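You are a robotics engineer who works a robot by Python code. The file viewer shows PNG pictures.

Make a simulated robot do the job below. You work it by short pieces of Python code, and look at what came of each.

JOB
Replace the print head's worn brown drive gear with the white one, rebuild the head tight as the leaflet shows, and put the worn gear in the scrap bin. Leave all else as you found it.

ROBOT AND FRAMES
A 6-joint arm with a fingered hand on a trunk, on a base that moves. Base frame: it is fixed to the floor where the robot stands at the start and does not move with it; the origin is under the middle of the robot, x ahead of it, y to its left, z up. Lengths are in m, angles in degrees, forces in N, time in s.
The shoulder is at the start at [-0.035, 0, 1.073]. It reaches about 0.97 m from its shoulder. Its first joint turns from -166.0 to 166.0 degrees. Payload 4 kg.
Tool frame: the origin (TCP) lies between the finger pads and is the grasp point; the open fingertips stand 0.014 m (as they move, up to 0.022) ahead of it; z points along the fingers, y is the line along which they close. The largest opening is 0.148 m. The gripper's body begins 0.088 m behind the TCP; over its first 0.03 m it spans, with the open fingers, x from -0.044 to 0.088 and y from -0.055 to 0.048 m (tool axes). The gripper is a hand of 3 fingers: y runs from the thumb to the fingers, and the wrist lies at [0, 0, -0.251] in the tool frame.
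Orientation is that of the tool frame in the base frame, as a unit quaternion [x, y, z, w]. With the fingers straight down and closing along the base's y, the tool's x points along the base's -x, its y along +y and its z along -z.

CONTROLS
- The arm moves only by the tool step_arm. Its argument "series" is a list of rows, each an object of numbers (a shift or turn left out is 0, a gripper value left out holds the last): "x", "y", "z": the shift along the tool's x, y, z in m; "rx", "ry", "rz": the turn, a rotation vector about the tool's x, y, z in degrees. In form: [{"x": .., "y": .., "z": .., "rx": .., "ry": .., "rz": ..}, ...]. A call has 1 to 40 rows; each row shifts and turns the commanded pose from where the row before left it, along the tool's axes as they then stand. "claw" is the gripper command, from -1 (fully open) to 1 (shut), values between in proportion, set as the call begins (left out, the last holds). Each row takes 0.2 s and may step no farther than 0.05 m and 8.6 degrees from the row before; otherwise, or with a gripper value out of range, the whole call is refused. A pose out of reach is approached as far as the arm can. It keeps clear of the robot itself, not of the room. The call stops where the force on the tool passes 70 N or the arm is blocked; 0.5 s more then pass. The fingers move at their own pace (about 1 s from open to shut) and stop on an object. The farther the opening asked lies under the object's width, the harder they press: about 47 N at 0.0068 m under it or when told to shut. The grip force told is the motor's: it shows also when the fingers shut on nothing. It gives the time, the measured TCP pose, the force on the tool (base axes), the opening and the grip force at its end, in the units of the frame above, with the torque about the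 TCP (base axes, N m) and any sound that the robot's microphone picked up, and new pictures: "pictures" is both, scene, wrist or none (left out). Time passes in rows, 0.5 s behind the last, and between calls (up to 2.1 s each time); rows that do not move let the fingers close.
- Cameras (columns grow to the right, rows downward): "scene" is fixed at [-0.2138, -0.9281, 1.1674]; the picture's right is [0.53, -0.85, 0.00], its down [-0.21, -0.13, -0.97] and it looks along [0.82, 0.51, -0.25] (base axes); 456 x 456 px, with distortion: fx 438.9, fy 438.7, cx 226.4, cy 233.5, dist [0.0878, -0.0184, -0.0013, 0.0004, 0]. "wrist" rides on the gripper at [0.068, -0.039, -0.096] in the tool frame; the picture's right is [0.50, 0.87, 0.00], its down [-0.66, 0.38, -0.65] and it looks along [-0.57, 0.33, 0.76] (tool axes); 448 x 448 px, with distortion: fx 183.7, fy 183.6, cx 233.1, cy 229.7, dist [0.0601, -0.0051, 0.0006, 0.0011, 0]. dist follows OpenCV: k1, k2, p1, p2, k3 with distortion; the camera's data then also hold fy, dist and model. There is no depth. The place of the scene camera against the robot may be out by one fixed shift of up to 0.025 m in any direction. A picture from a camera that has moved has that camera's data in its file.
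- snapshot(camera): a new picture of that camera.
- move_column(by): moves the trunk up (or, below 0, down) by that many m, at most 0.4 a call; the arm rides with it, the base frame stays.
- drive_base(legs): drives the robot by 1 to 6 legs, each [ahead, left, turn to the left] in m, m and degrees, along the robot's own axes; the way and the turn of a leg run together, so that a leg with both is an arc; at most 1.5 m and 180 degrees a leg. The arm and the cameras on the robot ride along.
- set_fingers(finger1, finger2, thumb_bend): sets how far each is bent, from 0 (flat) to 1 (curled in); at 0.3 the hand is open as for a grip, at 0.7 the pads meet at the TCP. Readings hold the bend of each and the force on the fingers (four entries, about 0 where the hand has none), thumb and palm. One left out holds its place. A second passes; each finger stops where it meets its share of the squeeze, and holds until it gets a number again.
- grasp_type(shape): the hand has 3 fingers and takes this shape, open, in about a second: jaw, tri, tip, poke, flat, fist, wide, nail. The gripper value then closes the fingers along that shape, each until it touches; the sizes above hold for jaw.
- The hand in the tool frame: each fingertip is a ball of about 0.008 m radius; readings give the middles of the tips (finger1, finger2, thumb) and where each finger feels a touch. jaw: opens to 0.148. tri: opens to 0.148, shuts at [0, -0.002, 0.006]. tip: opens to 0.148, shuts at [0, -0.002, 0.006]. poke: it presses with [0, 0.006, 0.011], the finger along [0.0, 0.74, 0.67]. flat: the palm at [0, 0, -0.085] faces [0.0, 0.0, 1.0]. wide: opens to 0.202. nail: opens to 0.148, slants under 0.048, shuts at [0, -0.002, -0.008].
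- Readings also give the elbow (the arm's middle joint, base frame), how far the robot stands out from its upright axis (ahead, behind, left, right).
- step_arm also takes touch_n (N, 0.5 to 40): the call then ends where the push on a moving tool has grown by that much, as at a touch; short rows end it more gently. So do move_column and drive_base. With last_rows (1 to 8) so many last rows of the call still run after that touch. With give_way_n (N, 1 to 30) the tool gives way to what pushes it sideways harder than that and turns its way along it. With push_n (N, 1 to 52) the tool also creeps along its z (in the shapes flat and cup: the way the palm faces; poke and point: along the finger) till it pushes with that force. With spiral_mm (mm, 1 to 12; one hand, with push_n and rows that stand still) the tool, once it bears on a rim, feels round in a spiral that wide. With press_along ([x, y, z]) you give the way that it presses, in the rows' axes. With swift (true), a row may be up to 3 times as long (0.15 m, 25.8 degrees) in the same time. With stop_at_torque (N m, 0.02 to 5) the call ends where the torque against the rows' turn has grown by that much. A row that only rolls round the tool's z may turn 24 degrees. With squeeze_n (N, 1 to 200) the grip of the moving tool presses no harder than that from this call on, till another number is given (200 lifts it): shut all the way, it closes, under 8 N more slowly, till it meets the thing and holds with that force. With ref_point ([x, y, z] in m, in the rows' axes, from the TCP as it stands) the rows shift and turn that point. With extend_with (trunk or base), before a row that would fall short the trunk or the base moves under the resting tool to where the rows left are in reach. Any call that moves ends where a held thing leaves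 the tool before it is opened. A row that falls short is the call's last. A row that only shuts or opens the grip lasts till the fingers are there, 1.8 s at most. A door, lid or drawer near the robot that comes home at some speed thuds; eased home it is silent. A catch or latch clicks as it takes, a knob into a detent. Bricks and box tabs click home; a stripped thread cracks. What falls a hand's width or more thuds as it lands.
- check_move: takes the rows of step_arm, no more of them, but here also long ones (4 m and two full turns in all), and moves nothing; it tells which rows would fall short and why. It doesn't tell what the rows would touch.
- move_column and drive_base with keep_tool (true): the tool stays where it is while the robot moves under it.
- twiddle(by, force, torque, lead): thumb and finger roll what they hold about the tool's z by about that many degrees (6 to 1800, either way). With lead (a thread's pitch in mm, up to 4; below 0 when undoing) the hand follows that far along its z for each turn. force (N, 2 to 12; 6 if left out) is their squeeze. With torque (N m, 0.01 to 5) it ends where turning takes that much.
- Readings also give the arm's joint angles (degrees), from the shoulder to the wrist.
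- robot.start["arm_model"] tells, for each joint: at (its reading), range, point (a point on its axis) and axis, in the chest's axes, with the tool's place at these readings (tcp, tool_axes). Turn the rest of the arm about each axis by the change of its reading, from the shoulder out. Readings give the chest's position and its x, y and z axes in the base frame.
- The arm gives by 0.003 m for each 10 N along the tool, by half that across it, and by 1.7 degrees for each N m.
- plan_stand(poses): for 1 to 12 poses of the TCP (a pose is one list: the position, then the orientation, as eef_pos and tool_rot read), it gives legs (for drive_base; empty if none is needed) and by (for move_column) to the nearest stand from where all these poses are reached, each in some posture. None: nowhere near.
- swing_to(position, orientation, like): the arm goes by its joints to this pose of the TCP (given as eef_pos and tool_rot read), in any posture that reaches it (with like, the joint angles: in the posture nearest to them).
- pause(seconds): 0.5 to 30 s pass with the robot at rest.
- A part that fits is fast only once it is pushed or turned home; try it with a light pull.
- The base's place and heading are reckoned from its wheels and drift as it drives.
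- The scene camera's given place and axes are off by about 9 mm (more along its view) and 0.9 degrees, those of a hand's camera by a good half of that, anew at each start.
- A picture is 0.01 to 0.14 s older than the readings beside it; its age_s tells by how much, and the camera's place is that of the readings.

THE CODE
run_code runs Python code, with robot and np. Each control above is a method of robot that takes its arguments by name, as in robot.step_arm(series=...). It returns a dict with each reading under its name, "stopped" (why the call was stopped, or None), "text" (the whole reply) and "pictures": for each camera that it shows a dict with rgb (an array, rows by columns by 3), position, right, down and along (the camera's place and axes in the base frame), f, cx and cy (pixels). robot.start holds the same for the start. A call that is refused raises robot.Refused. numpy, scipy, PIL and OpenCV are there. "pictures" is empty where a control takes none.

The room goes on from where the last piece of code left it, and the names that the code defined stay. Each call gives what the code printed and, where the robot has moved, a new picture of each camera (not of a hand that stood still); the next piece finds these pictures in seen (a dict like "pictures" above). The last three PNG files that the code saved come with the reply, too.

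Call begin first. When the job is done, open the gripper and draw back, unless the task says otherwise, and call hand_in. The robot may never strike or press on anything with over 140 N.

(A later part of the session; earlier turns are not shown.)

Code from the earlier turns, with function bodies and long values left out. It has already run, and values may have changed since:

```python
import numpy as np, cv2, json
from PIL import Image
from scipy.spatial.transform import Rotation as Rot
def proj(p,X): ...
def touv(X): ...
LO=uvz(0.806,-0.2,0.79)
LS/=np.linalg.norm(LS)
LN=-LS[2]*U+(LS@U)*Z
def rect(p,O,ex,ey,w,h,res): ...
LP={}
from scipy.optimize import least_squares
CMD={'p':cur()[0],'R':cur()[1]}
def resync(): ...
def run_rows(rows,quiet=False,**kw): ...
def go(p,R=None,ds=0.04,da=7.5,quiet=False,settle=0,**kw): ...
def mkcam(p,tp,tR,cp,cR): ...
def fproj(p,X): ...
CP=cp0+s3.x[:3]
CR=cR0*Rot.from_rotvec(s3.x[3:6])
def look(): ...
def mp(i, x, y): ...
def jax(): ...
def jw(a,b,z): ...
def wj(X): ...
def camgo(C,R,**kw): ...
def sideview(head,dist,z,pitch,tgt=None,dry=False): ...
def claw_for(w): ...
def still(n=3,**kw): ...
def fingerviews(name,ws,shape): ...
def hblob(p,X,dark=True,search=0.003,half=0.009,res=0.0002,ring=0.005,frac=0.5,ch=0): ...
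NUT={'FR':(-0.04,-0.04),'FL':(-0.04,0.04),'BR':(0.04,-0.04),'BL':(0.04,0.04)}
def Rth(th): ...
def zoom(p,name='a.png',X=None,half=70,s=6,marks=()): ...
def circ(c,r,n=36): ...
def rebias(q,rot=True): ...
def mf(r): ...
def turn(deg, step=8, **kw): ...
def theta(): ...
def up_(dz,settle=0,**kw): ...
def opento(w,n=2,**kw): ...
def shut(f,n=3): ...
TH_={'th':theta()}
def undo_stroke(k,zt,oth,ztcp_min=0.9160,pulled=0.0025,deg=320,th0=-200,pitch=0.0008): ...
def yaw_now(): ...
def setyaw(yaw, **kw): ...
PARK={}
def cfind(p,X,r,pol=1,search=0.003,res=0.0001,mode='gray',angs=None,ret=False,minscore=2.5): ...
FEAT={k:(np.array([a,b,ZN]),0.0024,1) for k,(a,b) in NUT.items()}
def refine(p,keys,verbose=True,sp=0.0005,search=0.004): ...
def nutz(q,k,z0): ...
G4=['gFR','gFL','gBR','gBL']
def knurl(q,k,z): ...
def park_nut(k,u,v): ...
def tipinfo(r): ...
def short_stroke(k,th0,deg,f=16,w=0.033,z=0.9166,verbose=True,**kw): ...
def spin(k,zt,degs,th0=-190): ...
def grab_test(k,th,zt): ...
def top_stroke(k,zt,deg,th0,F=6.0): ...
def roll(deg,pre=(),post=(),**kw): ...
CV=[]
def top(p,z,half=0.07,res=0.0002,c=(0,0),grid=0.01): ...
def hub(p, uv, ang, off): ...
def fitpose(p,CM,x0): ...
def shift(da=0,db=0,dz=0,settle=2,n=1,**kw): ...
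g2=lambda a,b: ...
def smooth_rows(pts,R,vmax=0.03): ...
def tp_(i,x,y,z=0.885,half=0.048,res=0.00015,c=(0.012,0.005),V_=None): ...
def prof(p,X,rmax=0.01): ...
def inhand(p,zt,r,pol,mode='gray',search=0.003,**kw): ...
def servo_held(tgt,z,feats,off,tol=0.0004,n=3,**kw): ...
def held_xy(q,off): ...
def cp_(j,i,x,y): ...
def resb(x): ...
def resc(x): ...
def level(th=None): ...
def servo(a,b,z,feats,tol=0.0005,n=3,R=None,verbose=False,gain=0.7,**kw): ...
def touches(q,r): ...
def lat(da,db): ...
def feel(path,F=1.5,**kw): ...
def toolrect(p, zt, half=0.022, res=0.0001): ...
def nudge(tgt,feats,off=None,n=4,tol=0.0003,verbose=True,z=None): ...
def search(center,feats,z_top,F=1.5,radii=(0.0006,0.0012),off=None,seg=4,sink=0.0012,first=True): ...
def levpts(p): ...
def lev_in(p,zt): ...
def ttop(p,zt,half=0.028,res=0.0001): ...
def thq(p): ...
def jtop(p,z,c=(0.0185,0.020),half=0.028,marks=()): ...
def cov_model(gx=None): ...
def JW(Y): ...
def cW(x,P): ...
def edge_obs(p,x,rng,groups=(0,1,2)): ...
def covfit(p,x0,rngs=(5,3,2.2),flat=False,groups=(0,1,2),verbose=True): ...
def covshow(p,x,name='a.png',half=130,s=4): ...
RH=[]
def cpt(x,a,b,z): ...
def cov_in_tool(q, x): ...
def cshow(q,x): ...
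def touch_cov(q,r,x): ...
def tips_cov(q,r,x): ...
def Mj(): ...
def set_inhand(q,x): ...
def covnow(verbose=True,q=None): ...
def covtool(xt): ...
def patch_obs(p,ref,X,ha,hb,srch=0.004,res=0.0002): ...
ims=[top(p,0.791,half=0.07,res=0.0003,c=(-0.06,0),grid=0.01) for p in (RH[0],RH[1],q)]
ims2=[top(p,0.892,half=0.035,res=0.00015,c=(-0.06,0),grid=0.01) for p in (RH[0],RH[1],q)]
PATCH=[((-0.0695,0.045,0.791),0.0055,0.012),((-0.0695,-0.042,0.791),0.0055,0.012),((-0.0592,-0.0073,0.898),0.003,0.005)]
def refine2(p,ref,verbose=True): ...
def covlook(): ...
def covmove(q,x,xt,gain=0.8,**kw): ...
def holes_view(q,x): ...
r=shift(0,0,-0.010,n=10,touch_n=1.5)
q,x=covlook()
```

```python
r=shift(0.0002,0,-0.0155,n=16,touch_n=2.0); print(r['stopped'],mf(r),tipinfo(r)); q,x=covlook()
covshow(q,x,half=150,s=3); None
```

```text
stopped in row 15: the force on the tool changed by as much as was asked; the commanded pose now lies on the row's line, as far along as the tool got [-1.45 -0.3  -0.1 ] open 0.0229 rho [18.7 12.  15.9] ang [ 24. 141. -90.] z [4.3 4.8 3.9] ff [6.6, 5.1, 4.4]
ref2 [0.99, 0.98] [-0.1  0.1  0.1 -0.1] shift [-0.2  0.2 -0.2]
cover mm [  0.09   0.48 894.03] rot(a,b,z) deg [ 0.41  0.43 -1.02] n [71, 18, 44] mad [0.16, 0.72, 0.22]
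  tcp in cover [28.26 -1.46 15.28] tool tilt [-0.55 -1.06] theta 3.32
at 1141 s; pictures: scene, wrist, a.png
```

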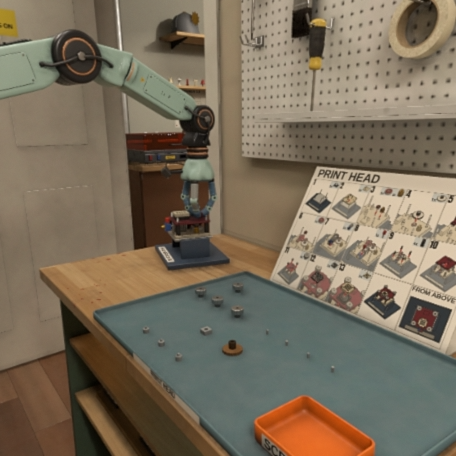

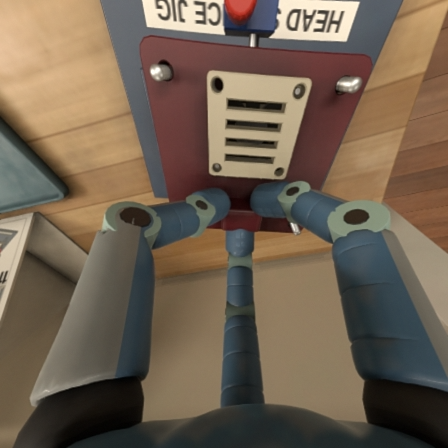

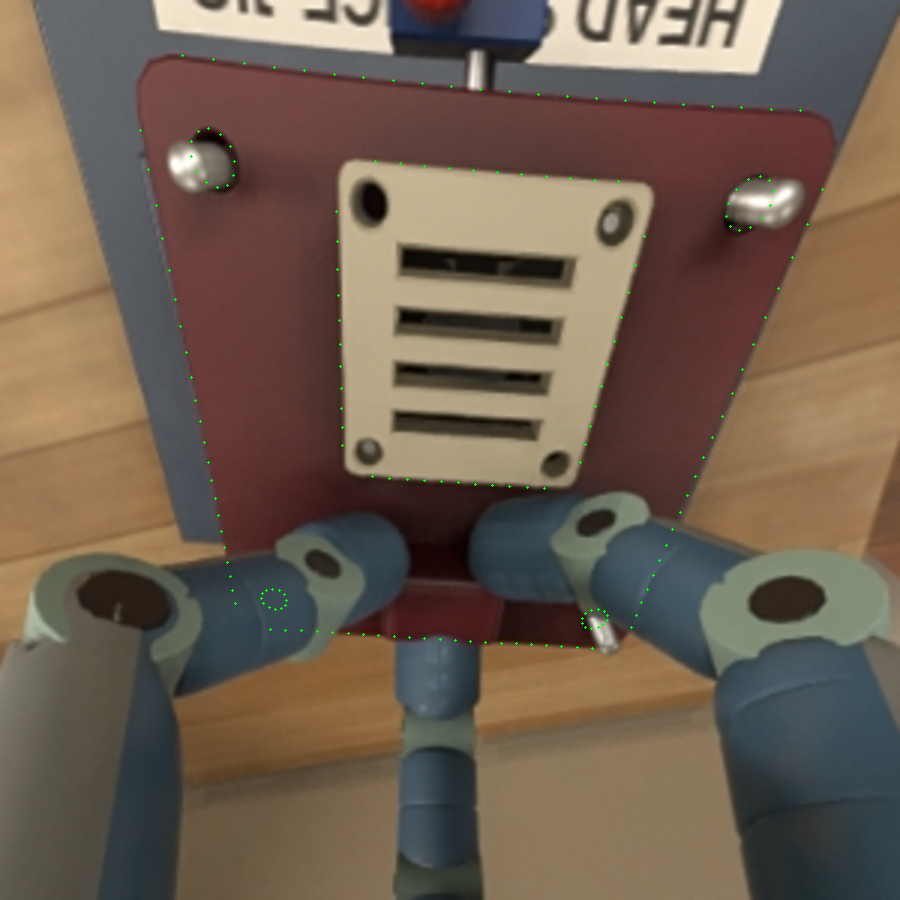

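```python
r=opento(0.038,4); print(tipinfo(r),mf(r))
r=run_rows([dict(z=-0.002)]*4+[dict(x=0)],touch_n=2,quiet=True); print(tipinfo(r),mf(r),r['stopped'])
r=run_rows([dict(z=-0.012)]*2+[dict(x=0)],quiet=True)
TH_['th']=0; resync()
r=go(jw(0.012,0,0.945),Rth(0),claw=claw_for(0.11),settle=4,quiet=True)
q=refine2(look(),RH[0]); x=covfit(q,np.r_[0,0,0.8937,0,0,0],groups=(0,2)); covshow(q,x,half=110,s=4)
print(type(CV),len(CV))
for p in (CV.values() if isinstance(CV,dict) else CV):
    print((wj(p['tp'])*1000).round(1),round(thq(p),1)); covfit(p,np.r_[0,0,0.8937,0,0,0],groups=(0,2))
```

```text
open 0.0389 rho [27.6 25.8 26.9] ang [ 28. 151. -89.] z [6.4 6.1 5.2] ff [0.0, 0.0, 0.0] [-0.04 -0.1  -0.03]
open 0.0389 rho [27.6 25.8 26.9] ang [ 28. 151. -89.] z [6.4 6.1 5.2] ff [0.1, 0.1, 0.0] [-0.35  0.1   0.2 ] None
ref2 [0.98, 0.99, 0.98] [ 0.  -0.1  0.2 -0.3 -0.1  0.3] shift [0.8 0.2 0. ]
cover mm [ -0.53   0.74 895.37] rot(a,b,z) deg [-0.06  0.3  -0.83] n [86, 0, 44] mad [0.08, None, 0.22]
<class 'list'> 3
[  1.4   0.6 949.5] 0.4
cover mm [ -0.94   0.06 894.83] rot(a,b,z) deg [ 0.05 -0.15 -0.12] n [86, 0, 44] mad [0.1, None, 0.39]
[ -0.4   0.4 950.5] -149.8
cover mm [  0.77   0.59 895.  ] rot(a,b,z) deg [ 0.3  -0.49  0.15] n [67, 0, 41] mad [0.1, None, 0.09]
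[  0.3  -0.7 950.2] 120.4
cover mm [  0.55  -0.92 895.07] rot(a,b,z) deg [ 0.01 -0.1   0.01] n [71, 0, 38] mad [0.09, None, 0.1]
at 1146 s; pictures: scene, wrist, a.png
```

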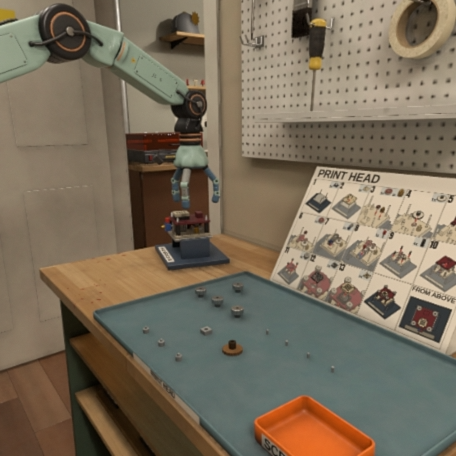

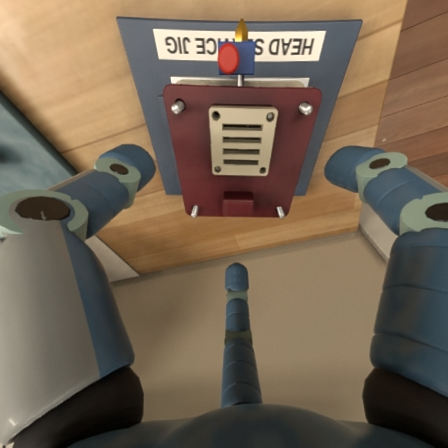

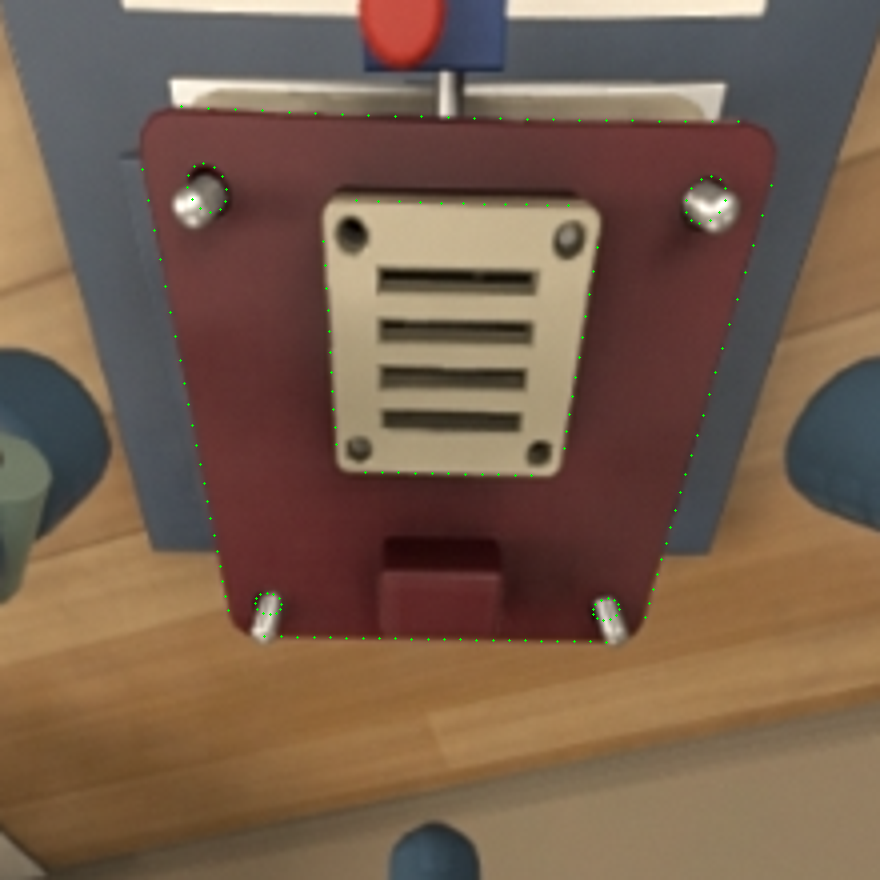

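```python
r=opento(0.132,4); print(tipinfo(r))
rebias(q,rot=False)
r=go(jw(0.0065,-0.002,0.915),Rth(0),settle=2,quiet=True)
q=refine2(look(),RH[0]); x=covfit(q,x,groups=(0,2)); print(tips_cov(q,r,x))
T_=tips_cov(q,r,x)[0]/1000
r=shift(0,0.0605-T_[1],-0.002-T_[2],n=8,touch_n=1.5); print(r['stopped'],mf(r),tipinfo(r))
q=refine2(look(),RH[0]); x=covfit(q,x,groups=(0,2)); print(tips_cov(q,r,x))
covshow(q,x,half=150,s=3); None
```

```text
open 0.1317 rho [73.8 74.  74.7] ang [ 30. 150. -90.] z [5.7 6.  5.7] ff [0.1, 0.0, 0.0]
ref2 [0.98, 0.99, 0.94] [-0.  -0.2  0.2 -0.4 -0.1  0.3] shift [-0.9  0.4  0. ]
cover mm [ -0.27   0.69 894.06] rot(a,b,z) deg [ 0.04  0.23 -0.88] n [77, 0, 44] mad [0.09, None, 0.14]
[array([-32.5,  61.2,  15. ]), array([79.2, -1.2, 15.5]), array([-31.4, -67.3,  15.3])]
None [-0.28 -0.09  0.04] open 0.1317 rho [73.8 74.  74.7] ang [ 30. 150. -90.] z [5.7 6.  5.7] ff [0.0, 0.0, 0.1]
ref2 [0.98, 0.98, 0.9] [-0.6 -0.1  0.2 -0.4  0.1  0.2] shift [ 0.3 -0.1 -0.2]
cover mm [ -0.38   0.92 894.36] rot(a,b,z) deg [ 0.    0.11 -0.85] n [68, 0, 44] mad [0.06, None, 0.15]
[array([-33.4,  59.3,  -3.2]), array([78.4, -3.2, -2.8]), array([-32.3, -69.2,  -2.9])]
at 1150 s; pictures: scene, wrist, a.png
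```

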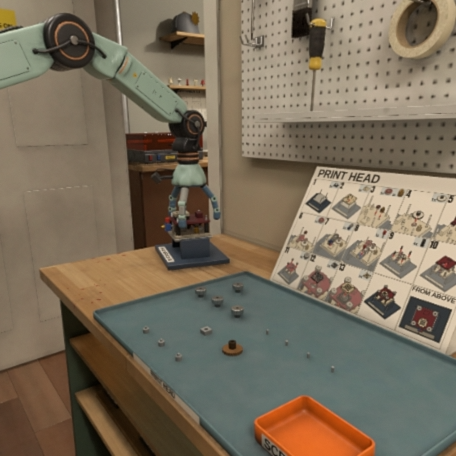

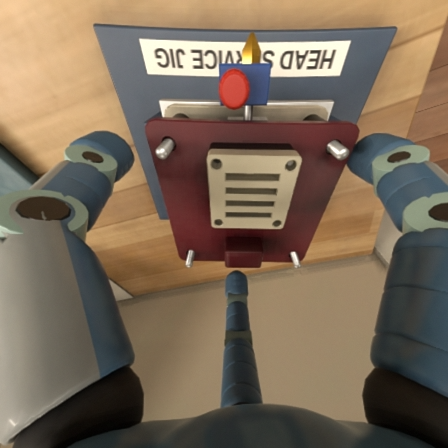

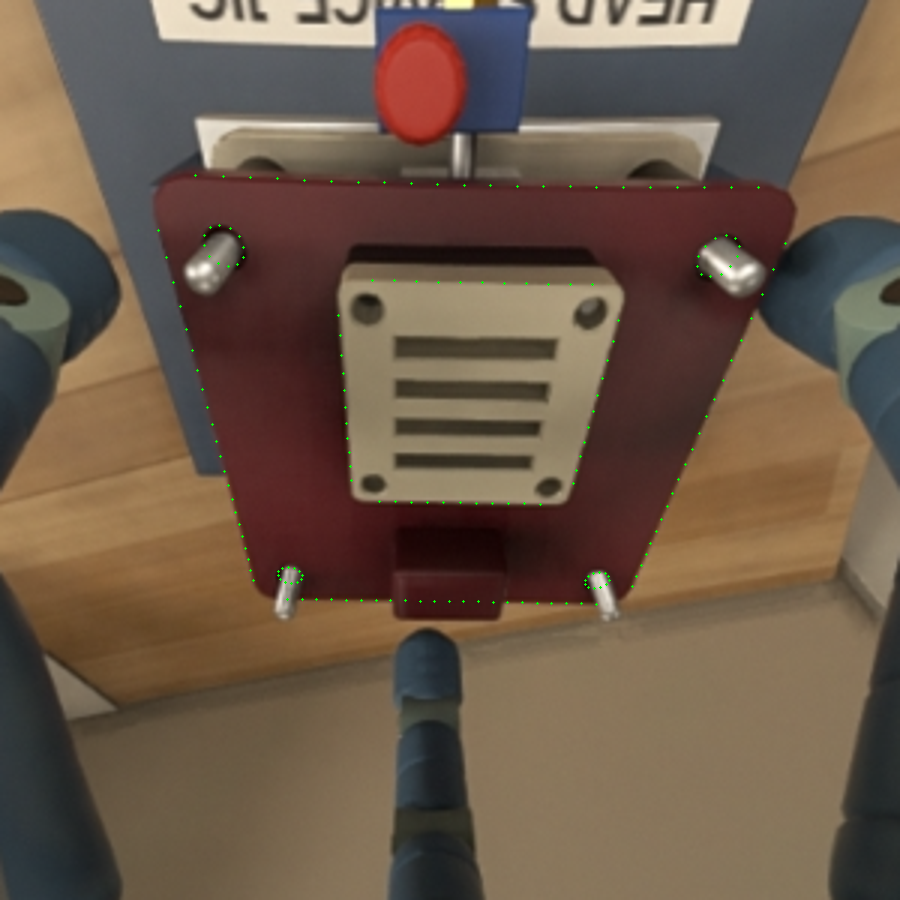

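```python
for i in range(7):
    r=shift(0,-0.0012 if i==0 else -0.0005,0,settle=2)
    q=refine2(look(),RH[0],verbose=False); x=covfit(q,x,groups=(0,2)); print(mf(r),r['finger forces'],tips_cov(q,r,x)[0])
    bf=x[1]-0.04*np.sin(x[5])
    if bf<0.0004 or abs(mf(r)[1])>2: break
r=shift(0,0.003,0,settle=1); r=run_rows([dict(z=-0.012)]*4+[dict(x=0)]*2,quiet=True)
q=refine2(look(),RH[0]); x=covfit(q,x,groups=(0,2)); XCOV=x.copy()
Image.fromarray(top(q,0.8945,half=0.06,res=0.00015,grid=0.01)).save('a.png')
```

```text
cover mm [ -0.07   0.65 893.89] rot(a,b,z) deg [-0.03  0.34 -0.84] n [68, 0, 44] mad [0.06, None, 0.17]
[-0.14  0.16  0.09] [0.0, 0.0, 0.1, 0.0, 0.1, 0.0] [-32.2  59.   -3. ]
cover mm [  0.     0.52 893.85] rot(a,b,z) deg [ 0.06  0.34 -0.86] n [71, 0, 44] mad [0.07, None, 0.12]
[-0.07 -0.11  0.44] [0.1, 0.1, 0.1, 0.0, 0.0, 0.1] [-32.3  59.   -3.1]
cover mm [  0.1    0.54 893.96] rot(a,b,z) deg [-0.    0.23 -0.85] n [69, 0, 44] mad [0.11, None, 0.18]
[-0.35  0.06  0.25] [0.1, 0.0, 0.0, 0.1, 0.0, 0.1] [-32.9  57.5  -3.1]
cover mm [  0.12   0.52 893.97] rot(a,b,z) deg [ 0.    0.22 -0.84] n [66, 0, 44] mad [0.1, None, 0.18]
[-0.11 -0.08  0.35] [0.1, 0.0, 0.0, 0.0, 0.1, 0.1] [-33.   57.5  -3.1]
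cover mm [ -0.04   0.57 893.96] rot(a,b,z) deg [ 0.    0.35 -0.8 ] n [71, 0, 44] mad [0.08, None, 0.12]
[-0.11  0.32  0.39] [0.3, 0.0, 0.1, 0.1, 0.1, 0.0] [-31.9  57.3  -3.2]
cover mm [  0.04   0.18 894.37] rot(a,b,z) deg [ 0.05  0.26 -0.49] n [69, 0, 44] mad [0.12, None, 0.14]
[-0.17 -0.38  0.12] [0.0, 0.0, 0.0, 0.0, 0.0, 0.1] [-32.   56.8  -3.2]
cover mm [  0.11  -0.21 894.01] rot(a,b,z) deg [ 0.02  0.3  -0.13] n [68, 0, 44] mad [0.08, None, 0.15]
[ 0.05  0.49 -0.36] [0.1, 0.0, 0.0, 0.0, 0.0, 0.0] [-31.9  56.4  -3.2]
ref2 [0.97, 0.99, 0.96] [ 0.  -0.1 -0.  -0.4 -0.   0.4] shift [-0.1 -0.3  0.2]
cover mm [ -0.78   0.02 894.7 ] rot(a,b,z) deg [ 0.03  0.07 -0.19] n [84, 0, 44] mad [0.12, None, 0.32]
at 1157 s; pictures: scene, wrist, a.png
```

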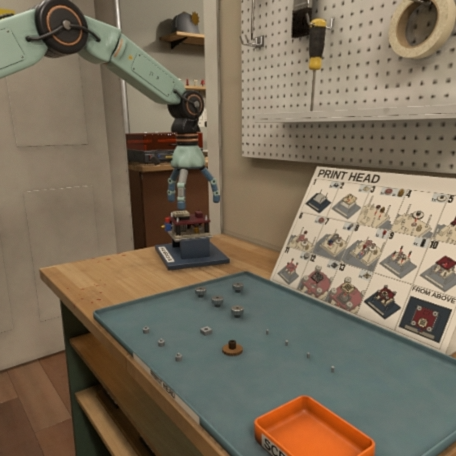

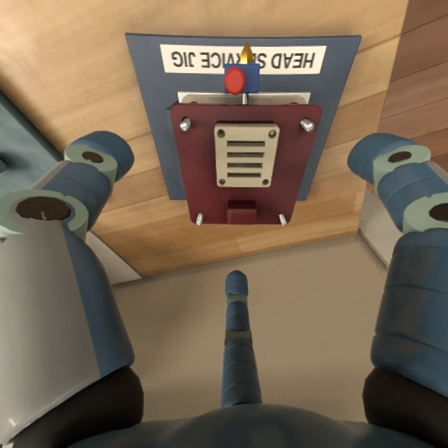

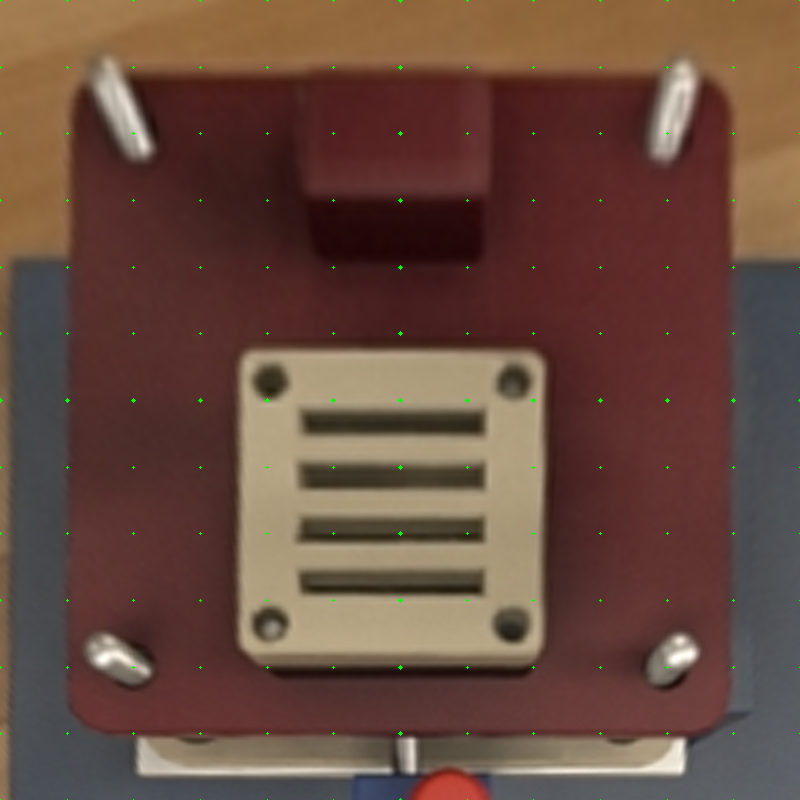

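```python
for p in (CV[0],q):
    xx=covfit(p,XCOV,groups=(0,),verbose=False)
    print([ ((wj(cfind(p,jw(*FEAT[k][0]),0.002,1,search=0.003))-xx[:3]*[1,1,0])*1000).round(2)[:2] for k in G4])
for n in ('L1','LO','LS','LN','LP'):
    o=globals()[n]; print(n,type(o), (list(o.keys())[:12] if isinstance(o,dict) else (len(o) if hasattr(o,'__len__') else o)))
import os; print([f_ for f_ in os.listdir('.') if f_.endswith('.png')])
```

```text
[array([-37.23, -16.02]), array([-37.33,  15.88]), array([ -5.23, -16.32]), array([-5.13, 15.78])]
[array([-37.34, -15.82]), array([-37.34,  15.98]), array([ -5.34, -16.12]), array([-5.24, 15.88])]
L1 <class 'dict'> ['position', 'right', 'down', 'along', 'f', 'cx', 'cy', 'fy', 'dist', 'model', 'age_s', 'rgb']
LO <class 'numpy.ndarray'> 3
LS <class 'numpy.ndarray'> 3
LN <class 'numpy.ndarray'> 3
LP <class 'dict'> ['a', 'b', 'c', 'd', 'e', 'f', 'g']
['leaf.png', 'a.png', 'c.png', 'sc.png', 'w.png', 'd.png', 'head.png', 'b.png']
at 1157 s; pictures: none, as the robot has not moved
```

```python
print(LO,LS,LN)
for k,p in LP.items(): print(k,type(p),touv(p['position']).round(3) if isinstance(p,dict) else None)
ims=[cv2.resize(p['rgb'],(448,448)) for p in LP.values()]; ims.append(ims[0]*0)
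Image.fromarray(np.vstack([np.hstack(ims[:4]),np.hstack(ims[4:8])])).save('a.png')
print(Image.open('leaf.png').size)
Image.open('leaf.png').save('b.png')
```

```text
[ 0.669  -0.4921  0.79  ] [ 0.4135 -0.1704  0.8944] [-0.8269  0.3408  0.4472]
a <class 'dict'> [ 0.738 -0.403  1.007]
b <class 'dict'> [ 0.737 -0.519  1.008]
c <class 'dict'> [ 0.704 -0.52   0.938]
d <class 'dict'> [ 0.702 -0.408  0.939]
e <class 'dict'> [ 0.722 -0.279  0.972]
f <class 'dict'> [ 0.663 -0.36   0.946]
g <class 'dict'> [ 0.665 -0.523  0.948]
(980, 1050)
at 1157 s; pictures: a.png, b.png
```

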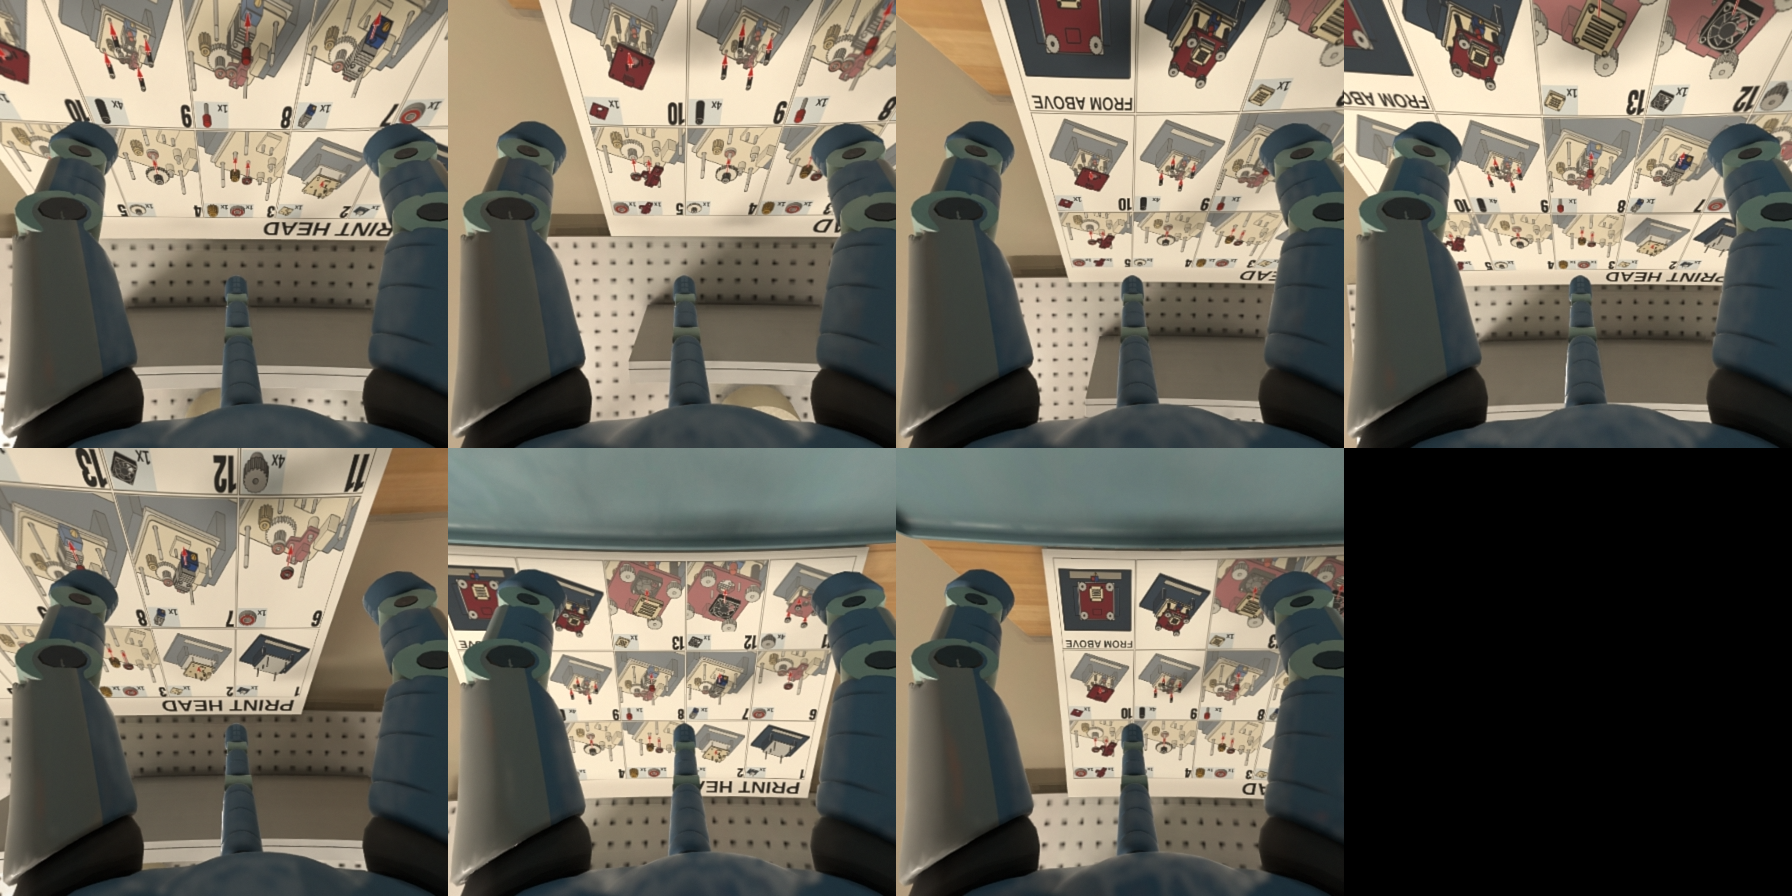

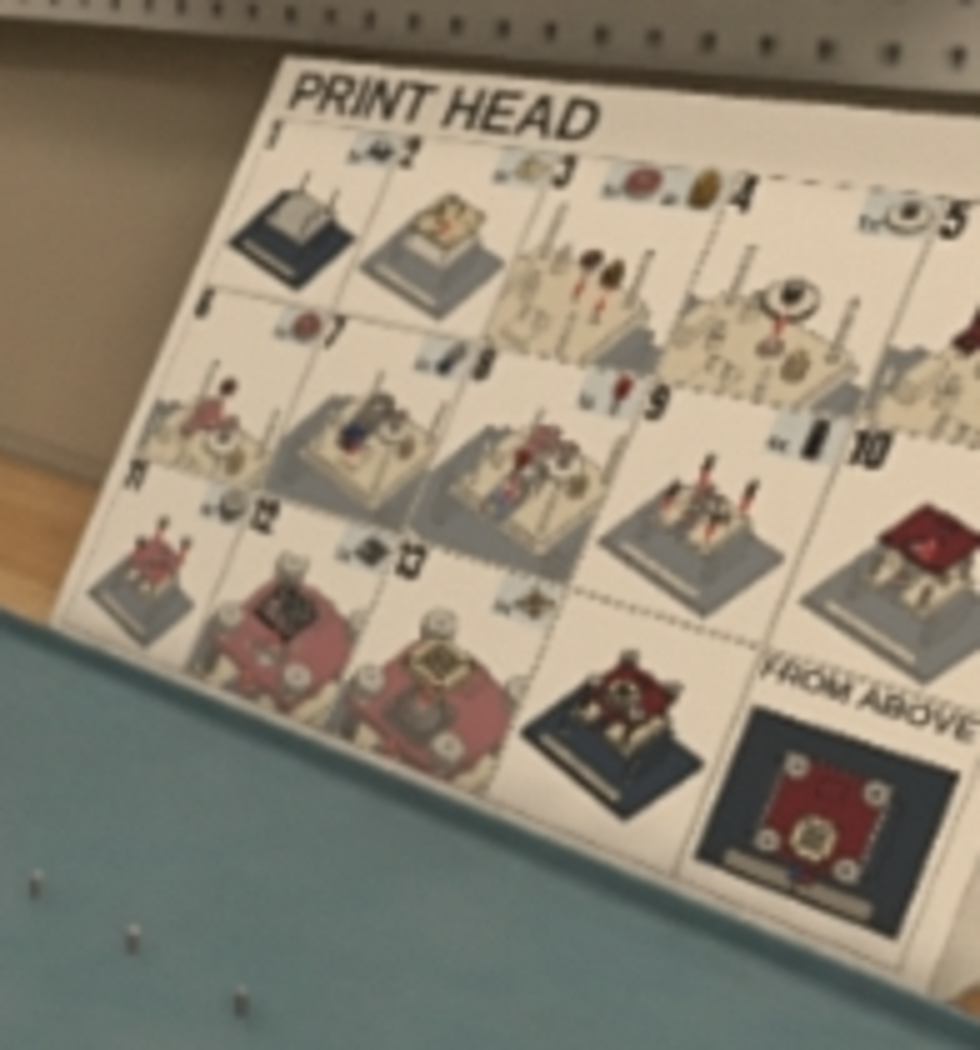

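```python
def pick_nut(k,th):
    X=PARK[k]; w=wj(X)
    r=go(CMD['p']*[1,1,0]+[0,0,0.955],CMD['R'],quiet=True); r=go(CMD['p'],Rth(TH_['th']),quiet=True)
    r=roll(th-TH_['th'],quiet=True,claw=claw_for(0.036))
    r=run_rows(smooth_rows([CMD['p'],X*[1,1,0]+[0,0,0.955],X*[1,1,0]+[0,0,0.825]],CMD['R'],vmax=0.04)+[dict(x=0)]*2,quiet=True)
    p=look(); Y,sc=cfind(p,jw(w[0],w[1],0.8035),0.0024,1,search=0.005,ret=True); print('nut at',(wj(Y)*1000).round(1),round(sc,1),'was',(w*1000).round(1))
    FEAT['pn']=(wj(Y),0.0024,1); w=wj(Y); rebias(p,rot=False)
    q=servo(w[0],w[1],0.8043,['pn'],n=3,tol=0.0005,touch_n=2); print(inhand(q,0.0008,0.0024,1))
    r=shut(5,4); print(tipinfo(r),mf(r))
    r=run_rows([dict(z=-0.003)]*3+[dict(z=-0.008),dict(x=0),dict(x=0)],quiet=True); p=look(); o,sc=inhand(p,0.0008,0.0024,1); print(tipinfo(r),o,sc)
    zoom(p,'a.png',half=45,s=7,marks=[] if o is None else [circ(p['tp']+p['tR'].apply(o),0.0024,12),circ(p['tp']+p['tR'].apply(o),0.0123,36)]); return o
rebias(q,rot=False)
o=pick_nut('BR',20)
```

```text
nut at [ -50.6 -307.   803.5] 6.5 was [ -51.1 -306.5  803.5]
servo err mm [-0.12  0.1  -0.39] tilt [ 0.12 -0.09] nf 1 
(array([-0.0004,  0.0001,  0.0008]), 6.7)
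open 0.0207 rho [18.7 18.  16.9] ang [ 31. 151. -90.] z [4.7 4.4 6. ] ff [4.4, 4.4, 4.4] [ 0.1  -0.19  0.09]
open 0.0207 rho [18.7 18.  16.9] ang [ 31. 151. -90.] z [4.7 4.4 6. ] ff [4.4, 4.5, 4.4] [-0.0004  0.0014  0.0008] 6.4
at 1169 s; pictures: scene, wrist, a.png
```

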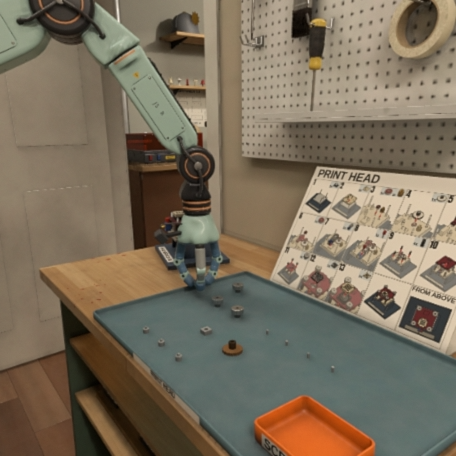

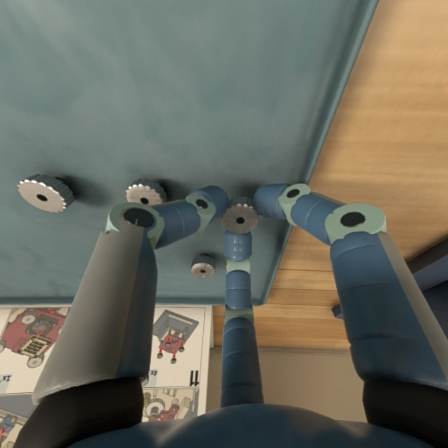

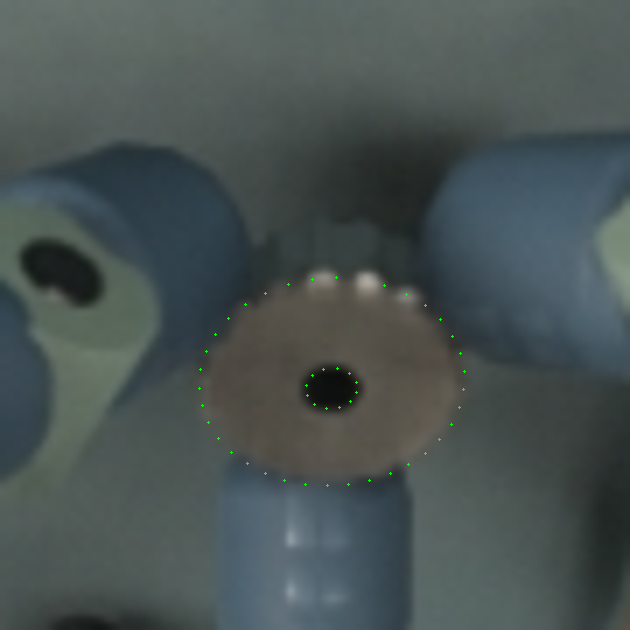

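```python
for k_,v_ in zip(G4,[(-0.0382,-0.016),(-0.0382,0.016),(-0.0062,-0.016),(-0.0062,0.016)]): print(k_,FEAT[k_][0])
print([ (wj(cfind(CV[i],jw(*FEAT[k][0]),0.002,1,search=0.003))*1000).round(2)[:2] for i in (0,) for k in G4])
ON=[]
def over_stud(k):
    tg=np.array(NUT[k])
    r=run_rows(smooth_rows([CMD['p'],CMD['p']*[1,1,0]+[0,0,0.957],jw(*tg,0.957),jw(*tg,0.94)],CMD['R'],vmax=0.035)+[dict(x=0)]*2,quiet=True)
    p=look(); o,sc=inhand(p,0.0008,0.0024,1); print(tipinfo(r),o,sc)
    q=servo_held(tg,0.938,G4+ON,o[:2],n=2,verbose=True)
    im1=zoom(q,None,half=45,s=6,marks=[circ(jw(*tg,0.907),0.001,10),circ(jw(*tg,0.8945),0.002,10)])
    q=servo_held(tg,0.9295,G4+ON,o[:2],n=2,touch_n=1.5); q=nudge(tg,G4+ON,o[:2],n=3,tol=0.0004)
    Image.fromarray(np.hstack([im1,zoom(q,None,half=45,s=6,marks=[circ(jw(*tg,0.907),0.001,10),circ(jw(*tg,0.8945),0.002,10)])])).save('a.png'); return o
o=over_stud('BR')
```

```text
gFR [-0.0382 -0.016   0.912 ]
gFL [-0.0382  0.016   0.912 ]
gBR [-0.0062 -0.016   0.912 ]
gBL [-0.0062  0.016   0.912 ]
[array([-38.2, -15.9]), array([-38.3,  16. ]), array([ -6.2, -16.2]), array([-6.1, 15.9])]
open 0.0207 rho [18.7 18.9 16.9] ang [ 31. 149. -90.] z [4.7 5.2 6. ] ff [4.6, 4.4, 4.1] [-0.0003  0.0017  0.0008] 6.5
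refine [('gFR', 10.5, 0.1), ('gFL', 9.5, 0.1), ('gBR', 8.1, 0.5), ('gBL', 9.3, 0.1)] tcp(jig,mm) [ 38.24 -41.87 939.52] shift [-0.2  0.2  0.1] tilt [ 0.19 -0.08]
refine [('gFR', 10.4, 0.2), ('gFL', 9.1, 0.2), ('gBR', 8.5, 0.3), ('gBL', 9.2, 0.2)] tcp(jig,mm) [ 38.83 -40.76 937.39] shift [1.2 1.  0.1] tilt [ 0.12 -0.11]
servo err mm [-0.56  0.84 -0.61] tilt [ 0.12 -0.11] nf 4 
servo err mm [ 0.2  -0.13 -0.71] tilt [ 0.15 -0.07] nf 4 
  err [-0.22  0.21] z 928.9 nf 4
at 1176 s; pictures: scene, wrist, a.png
```

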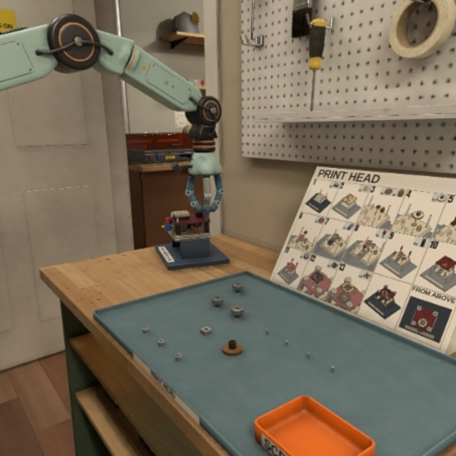

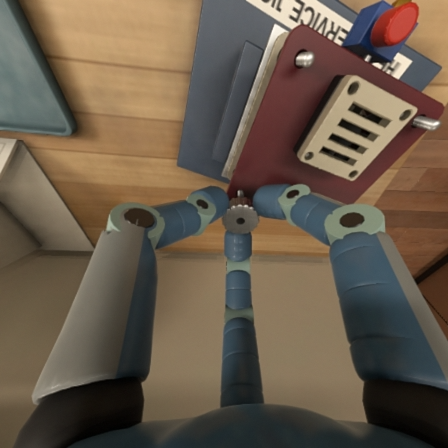

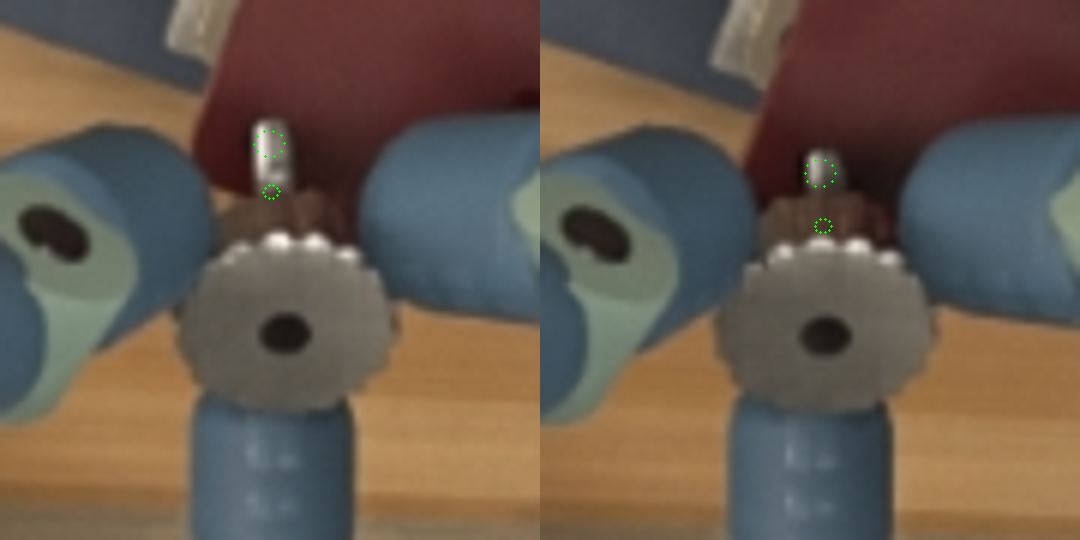

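```python
r=run_rows([dict(z=0.001)]*15+[dict(x=0)],touch_n=1.5,quiet=True); print(r['stopped'],mf(r),tipinfo(r))
q=refine(look(),G4+ON); print(inhand(q,0.0008,0.0024,1),nutz(q,'BR',q['tp'][2]-0.0008))
zoom(q,'a.png',half=45,s=7); None
```

```text
stopped in row 15: the force on the tool changed by as much as was asked; the commanded pose now lies on the row's line, as far along as the tool got [-1.41  0.9  -1.8 ] open 0.0201 rho [18.9 19.2 15.5] ang [ 31. 149. -91.] z [5.8 5.9 6.5] ff [5.4, 4.4, 3.5]
refine [('gFR', 9.5, 0.1), ('gFL', 9.4, 0.2), ('gBR', 7.4, 0.3), ('gBL', 8.7, 0.1)] tcp(jig,mm) [ 39.38 -41.57 916.72] shift [0.2 0.  0.4] tilt [ 0.13 -0.08]
(array([0.0001, 0.0021, 0.0008]), 5.7) 0.9159025584213857
at 1179 s; pictures: scene, wrist, a.png
```

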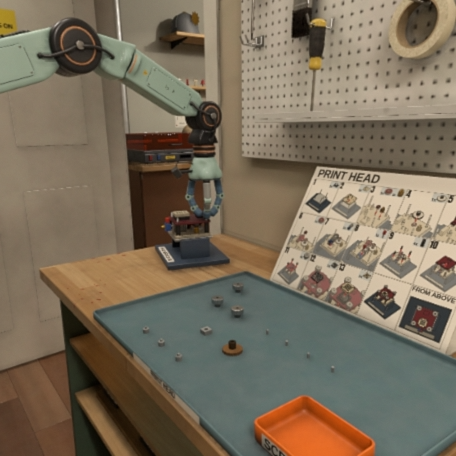

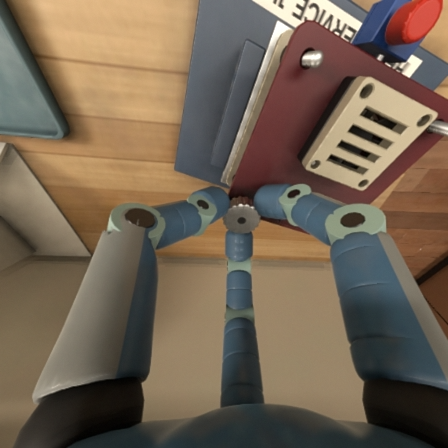

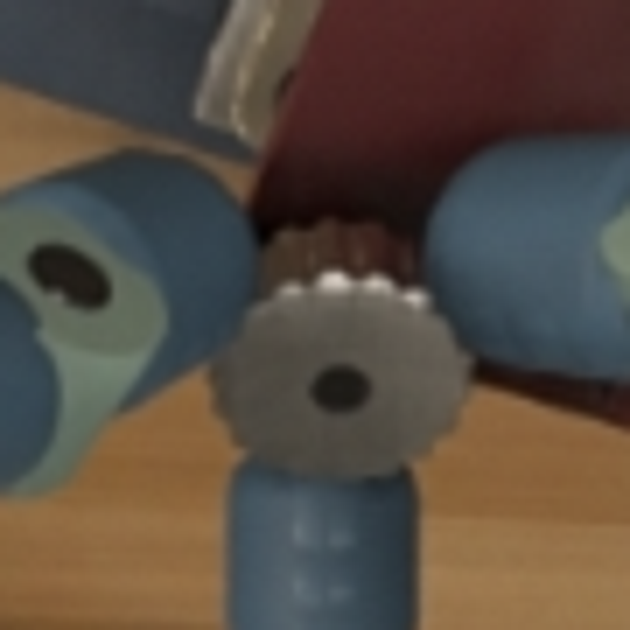

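```python
TIGHT={k:0.0 for k in NUT}
def long_stroke(k,zt,f=10,th0=120,deg=-312,step=24,tq=0.12,z=0.9168,dz=-0.0006):
    a,b=NUT[k]; oth=G4+[n for n in ON if n!=k]
    r=run_rows([dict(x=0)]*2+[dict(z=-0.006)],claw=claw_for(0.031),quiet=True)
    r=roll(th0-TH_['th'],quiet=True,post=[dict(x=0)])
    q=refine(look(),oth,verbose=False); TH_['th']=th0; rebias(q,rot=False); zn=nutz(q,k,zt)
    r=go(jw(a,b,z),Rth(th0),quiet=True,settle=2)
    q=refine(look(),oth,verbose=False); e=wj(q['tp'])-[a,b,z]
    if np.linalg.norm(e)>0.0007: r=shift(*(-0.7*e),settle=1)
    r=shut(f,2); s0=tipinfo(r); f0=mf(r); j0=r['joint angles'][-1]
    r=turn(deg,step=step,dz=dz,quiet=True,settle=2,stop_at_torque=tq); d=(r['joint angles'][-1]-j0)
    thn=thq(look()); thn=thn+360*round((th0-abs(d)-thn)/360); TIGHT[k]+=th0-thn; TH_['th']=thn
    print(k,'nut z before',zn and round(zn*1000,1),'nf',q['nf'],'e',(e*1000).round(1),'|',s0,f0,'\n   turned',round(th0-thn,1),'total',round(TIGHT[k]),'T',r['wrist_torque'],mf(r),tipinfo(r),r['stopped'])
    return r
r=long_stroke('BR',0.916)
p=look(); zoom(p,'a.png',half=45,s=7); None
```

```text
BR nut z before 916.0 nf 3 e [-1.6 -0.4 -0.4] | open 0.0191 rho [17.7 16.3 19.2] ang [ 28. 150. -90.] z [5.8 5.7 5.2] ff [5.6, 5.2, 5.2] [-0.59 -0.4   0.65] 
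   turned 312.4 total 312 T [0.0, 0.03, 0.0] [-1.48 -2.42 -0.2 ] open 0.0180 rho [15.1 17.1 15. ] ang [ 37. 149. -87.] z [5.4 5.6 5. ] ff [7.5, 9.2, 6.1] None
at 1188 s; pictures: scene, wrist, a.png
```

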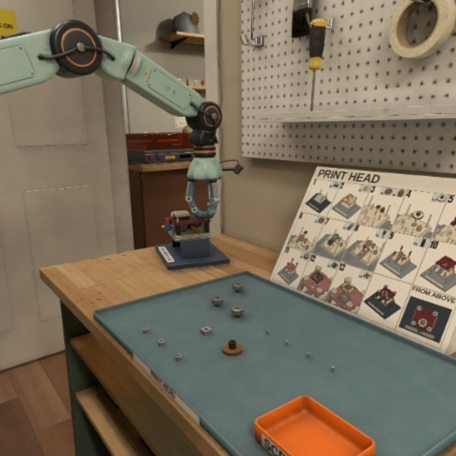

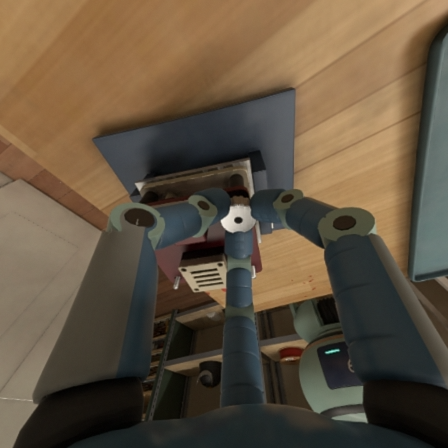

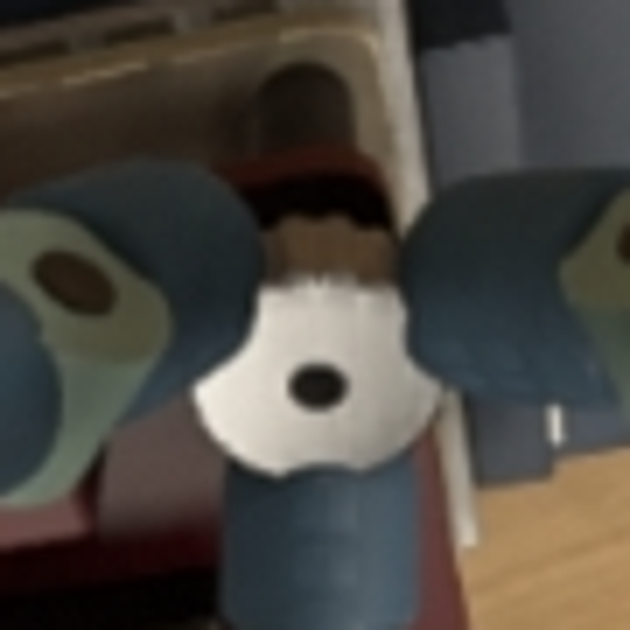

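```python
zt=0.9155
for i in range(3):
    r=long_stroke('BR',zt); zt-=0.0006
    if r['stopped']: break
```

```text
BR nut z before 914.6 nf 3 e [-0.5 -0.2  0.4] | open 0.0193 rho [18.1 17.8 18.1] ang [ 31. 148. -91.] z [6.1 6.3 5.8] ff [8.6, 9.2, 10.0] [ 0.72 -0.4   0.45] 
   turned 312.5 total 625 T [0.0, -0.02, 0.04] [ 2.56 -0.68  0.22] open 0.0192 rho [16.7 16.9 15.4] ang [ 24. 145. -90.] z [5.  5.6 5.7] ff [9.5, 7.4, 8.4] None
BR nut z before 913.3 nf 3 e [-0.7 -0.9  1.1] | open 0.0223 rho [17.  17.  19.6] ang [ 30. 148. -92.] z [6.1 5.  5. ] ff [5.7, 4.3, 4.7] [-0.51 -0.45  0.98] 
   turned 312.6 total 937 T [0.03, 0.01, 0.0] [ 0.98 -3.14  0.03] open 0.0197 rho [15.1 15.1 15.5] ang [ 30. 149. -91.] z [5.3 5.2 4.9] ff [8.7, 8.7, 7.2] None
BR nut z before 912.5 nf 3 e [-0.5 -0.   1.1] | open 0.0206 rho [17.4 17.9 18.7] ang [ 33. 148. -89.] z [6.6 5.7 5.5] ff [6.3, 6.1, 5.9] [-0.07 -0.38  1.22] 
   turned 312.3 total 1250 T [-0.06, 0.05, 0.06] [-0.05 -2.07  0.08] open 0.0209 rho [16.4 16.9 15.1] ang [ 31. 149. -92.] z [4.7 5.6 4.5] ff [7.1, 7.1, 3.6] None
at 1221 s; pictures: scene, wrist
```

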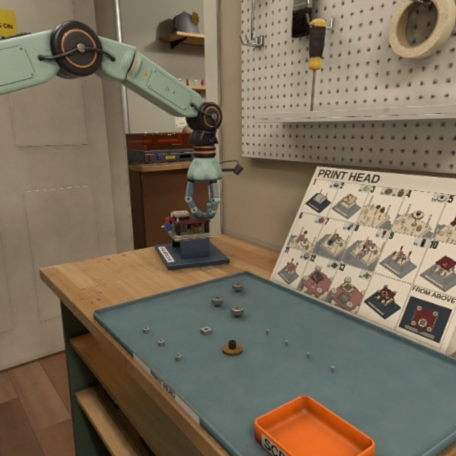

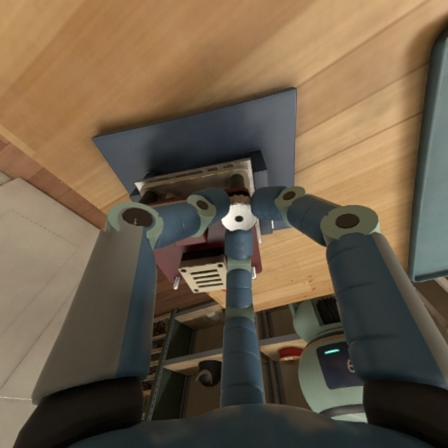

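```python
def regrip(k,zt,f=16,th0=120,z=0.9163):
    a,b=NUT[k]; oth=G4+[n for n in ON if n!=k]
    r=run_rows([dict(x=0)]*2+[dict(z=-0.006)],claw=claw_for(0.031),quiet=True)
    r=roll(th0-TH_['th'],quiet=True,post=[dict(x=0)])
    q=refine(look(),oth,verbose=False); TH_['th']=th0; rebias(q,rot=False); zn=nutz(q,k,zt)
    r=go(jw(a,b,z),Rth(th0),quiet=True,settle=2)
    q=refine(look(),oth,verbose=False); e=wj(q['tp'])-[a,b,z]
    if np.linalg.norm(e)>0.0007: r=shift(*(-0.7*e),settle=1)
    r=shut(f,4); print(k,'nut z',zn and round(zn*1000,1),tipinfo(r),mf(r),r['wrist_torque']); return r
def creep(k,goal,dstep=16,maxdeg=300,tq=0.15):
    tot=0; log=[]
    while tot+dstep<=maxdeg:
        r=turn(-dstep,step=8,quiet=True,settle=2,stop_at_torque=tq); tot+=dstep; TH_['th']-=dstep; TIGHT[k]+=dstep
        log.append((tot,r['wrist_torque'][2],[r['finger forces'][i] for i in (0,1,4)]))
        if r['stopped']: TH_['th']=theta()+360*round((TH_['th']-theta())/360); print(r['stopped'])
        if r['wrist_torque'][2]>=goal or r['stopped']: break
    for l in log: print('  ',l)
    print(k,'total',round(TIGHT[k]),tipinfo(r),mf(r)); return r
r=regrip('BR',0.913); r=creep('BR',0.11)
```

```text
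BR nut z 911.8 open 0.0225 rho [18.8 16.3 17.4] ang [ 29. 152. -91.] z [5.9 5.3 4.3] ff [9.3, 9.2, 9.4] [-0.15 -0.05  0.79] [0.0, -0.04, 0.02]
   (16, 0.04, [8.4, 8.1, 8.4])
   (32, -0.01, [11.9, 11.3, 12.4])
   (48, 0.05, [12.8, 12.5, 12.8])
   (64, 0.02, [12.5, 12.8, 13.9])
   (80, 0.02, [13.2, 11.6, 14.4])
   (96, 0.03, [13.8, 11.5, 14.4])
   (112, 0.06, [12.8, 12.0, 15.0])
   (128, 0.08, [13.3, 12.4, 15.3])
   (144, 0.08, [14.1, 12.8, 15.3])
   (160, 0.09, [12.9, 12.5, 16.0])
   (176, 0.1, [13.2, 12.6, 15.9])
   (192, 0.1, [14.1, 12.2, 15.3])
   (208, 0.1, [11.8, 14.6, 12.2])
   (224, 0.15, [11.6, 16.1, 12.4])
BR total 1474 open 0.0212 rho [15.2 15.7 15.3] ang [ 29. 138. -90.] z [4.4 5.1 4.7] ff [11.6, 16.1, 12.4] [ 2.03 -1.65  0.01]
at 1242 s; pictures: scene, wrist
```

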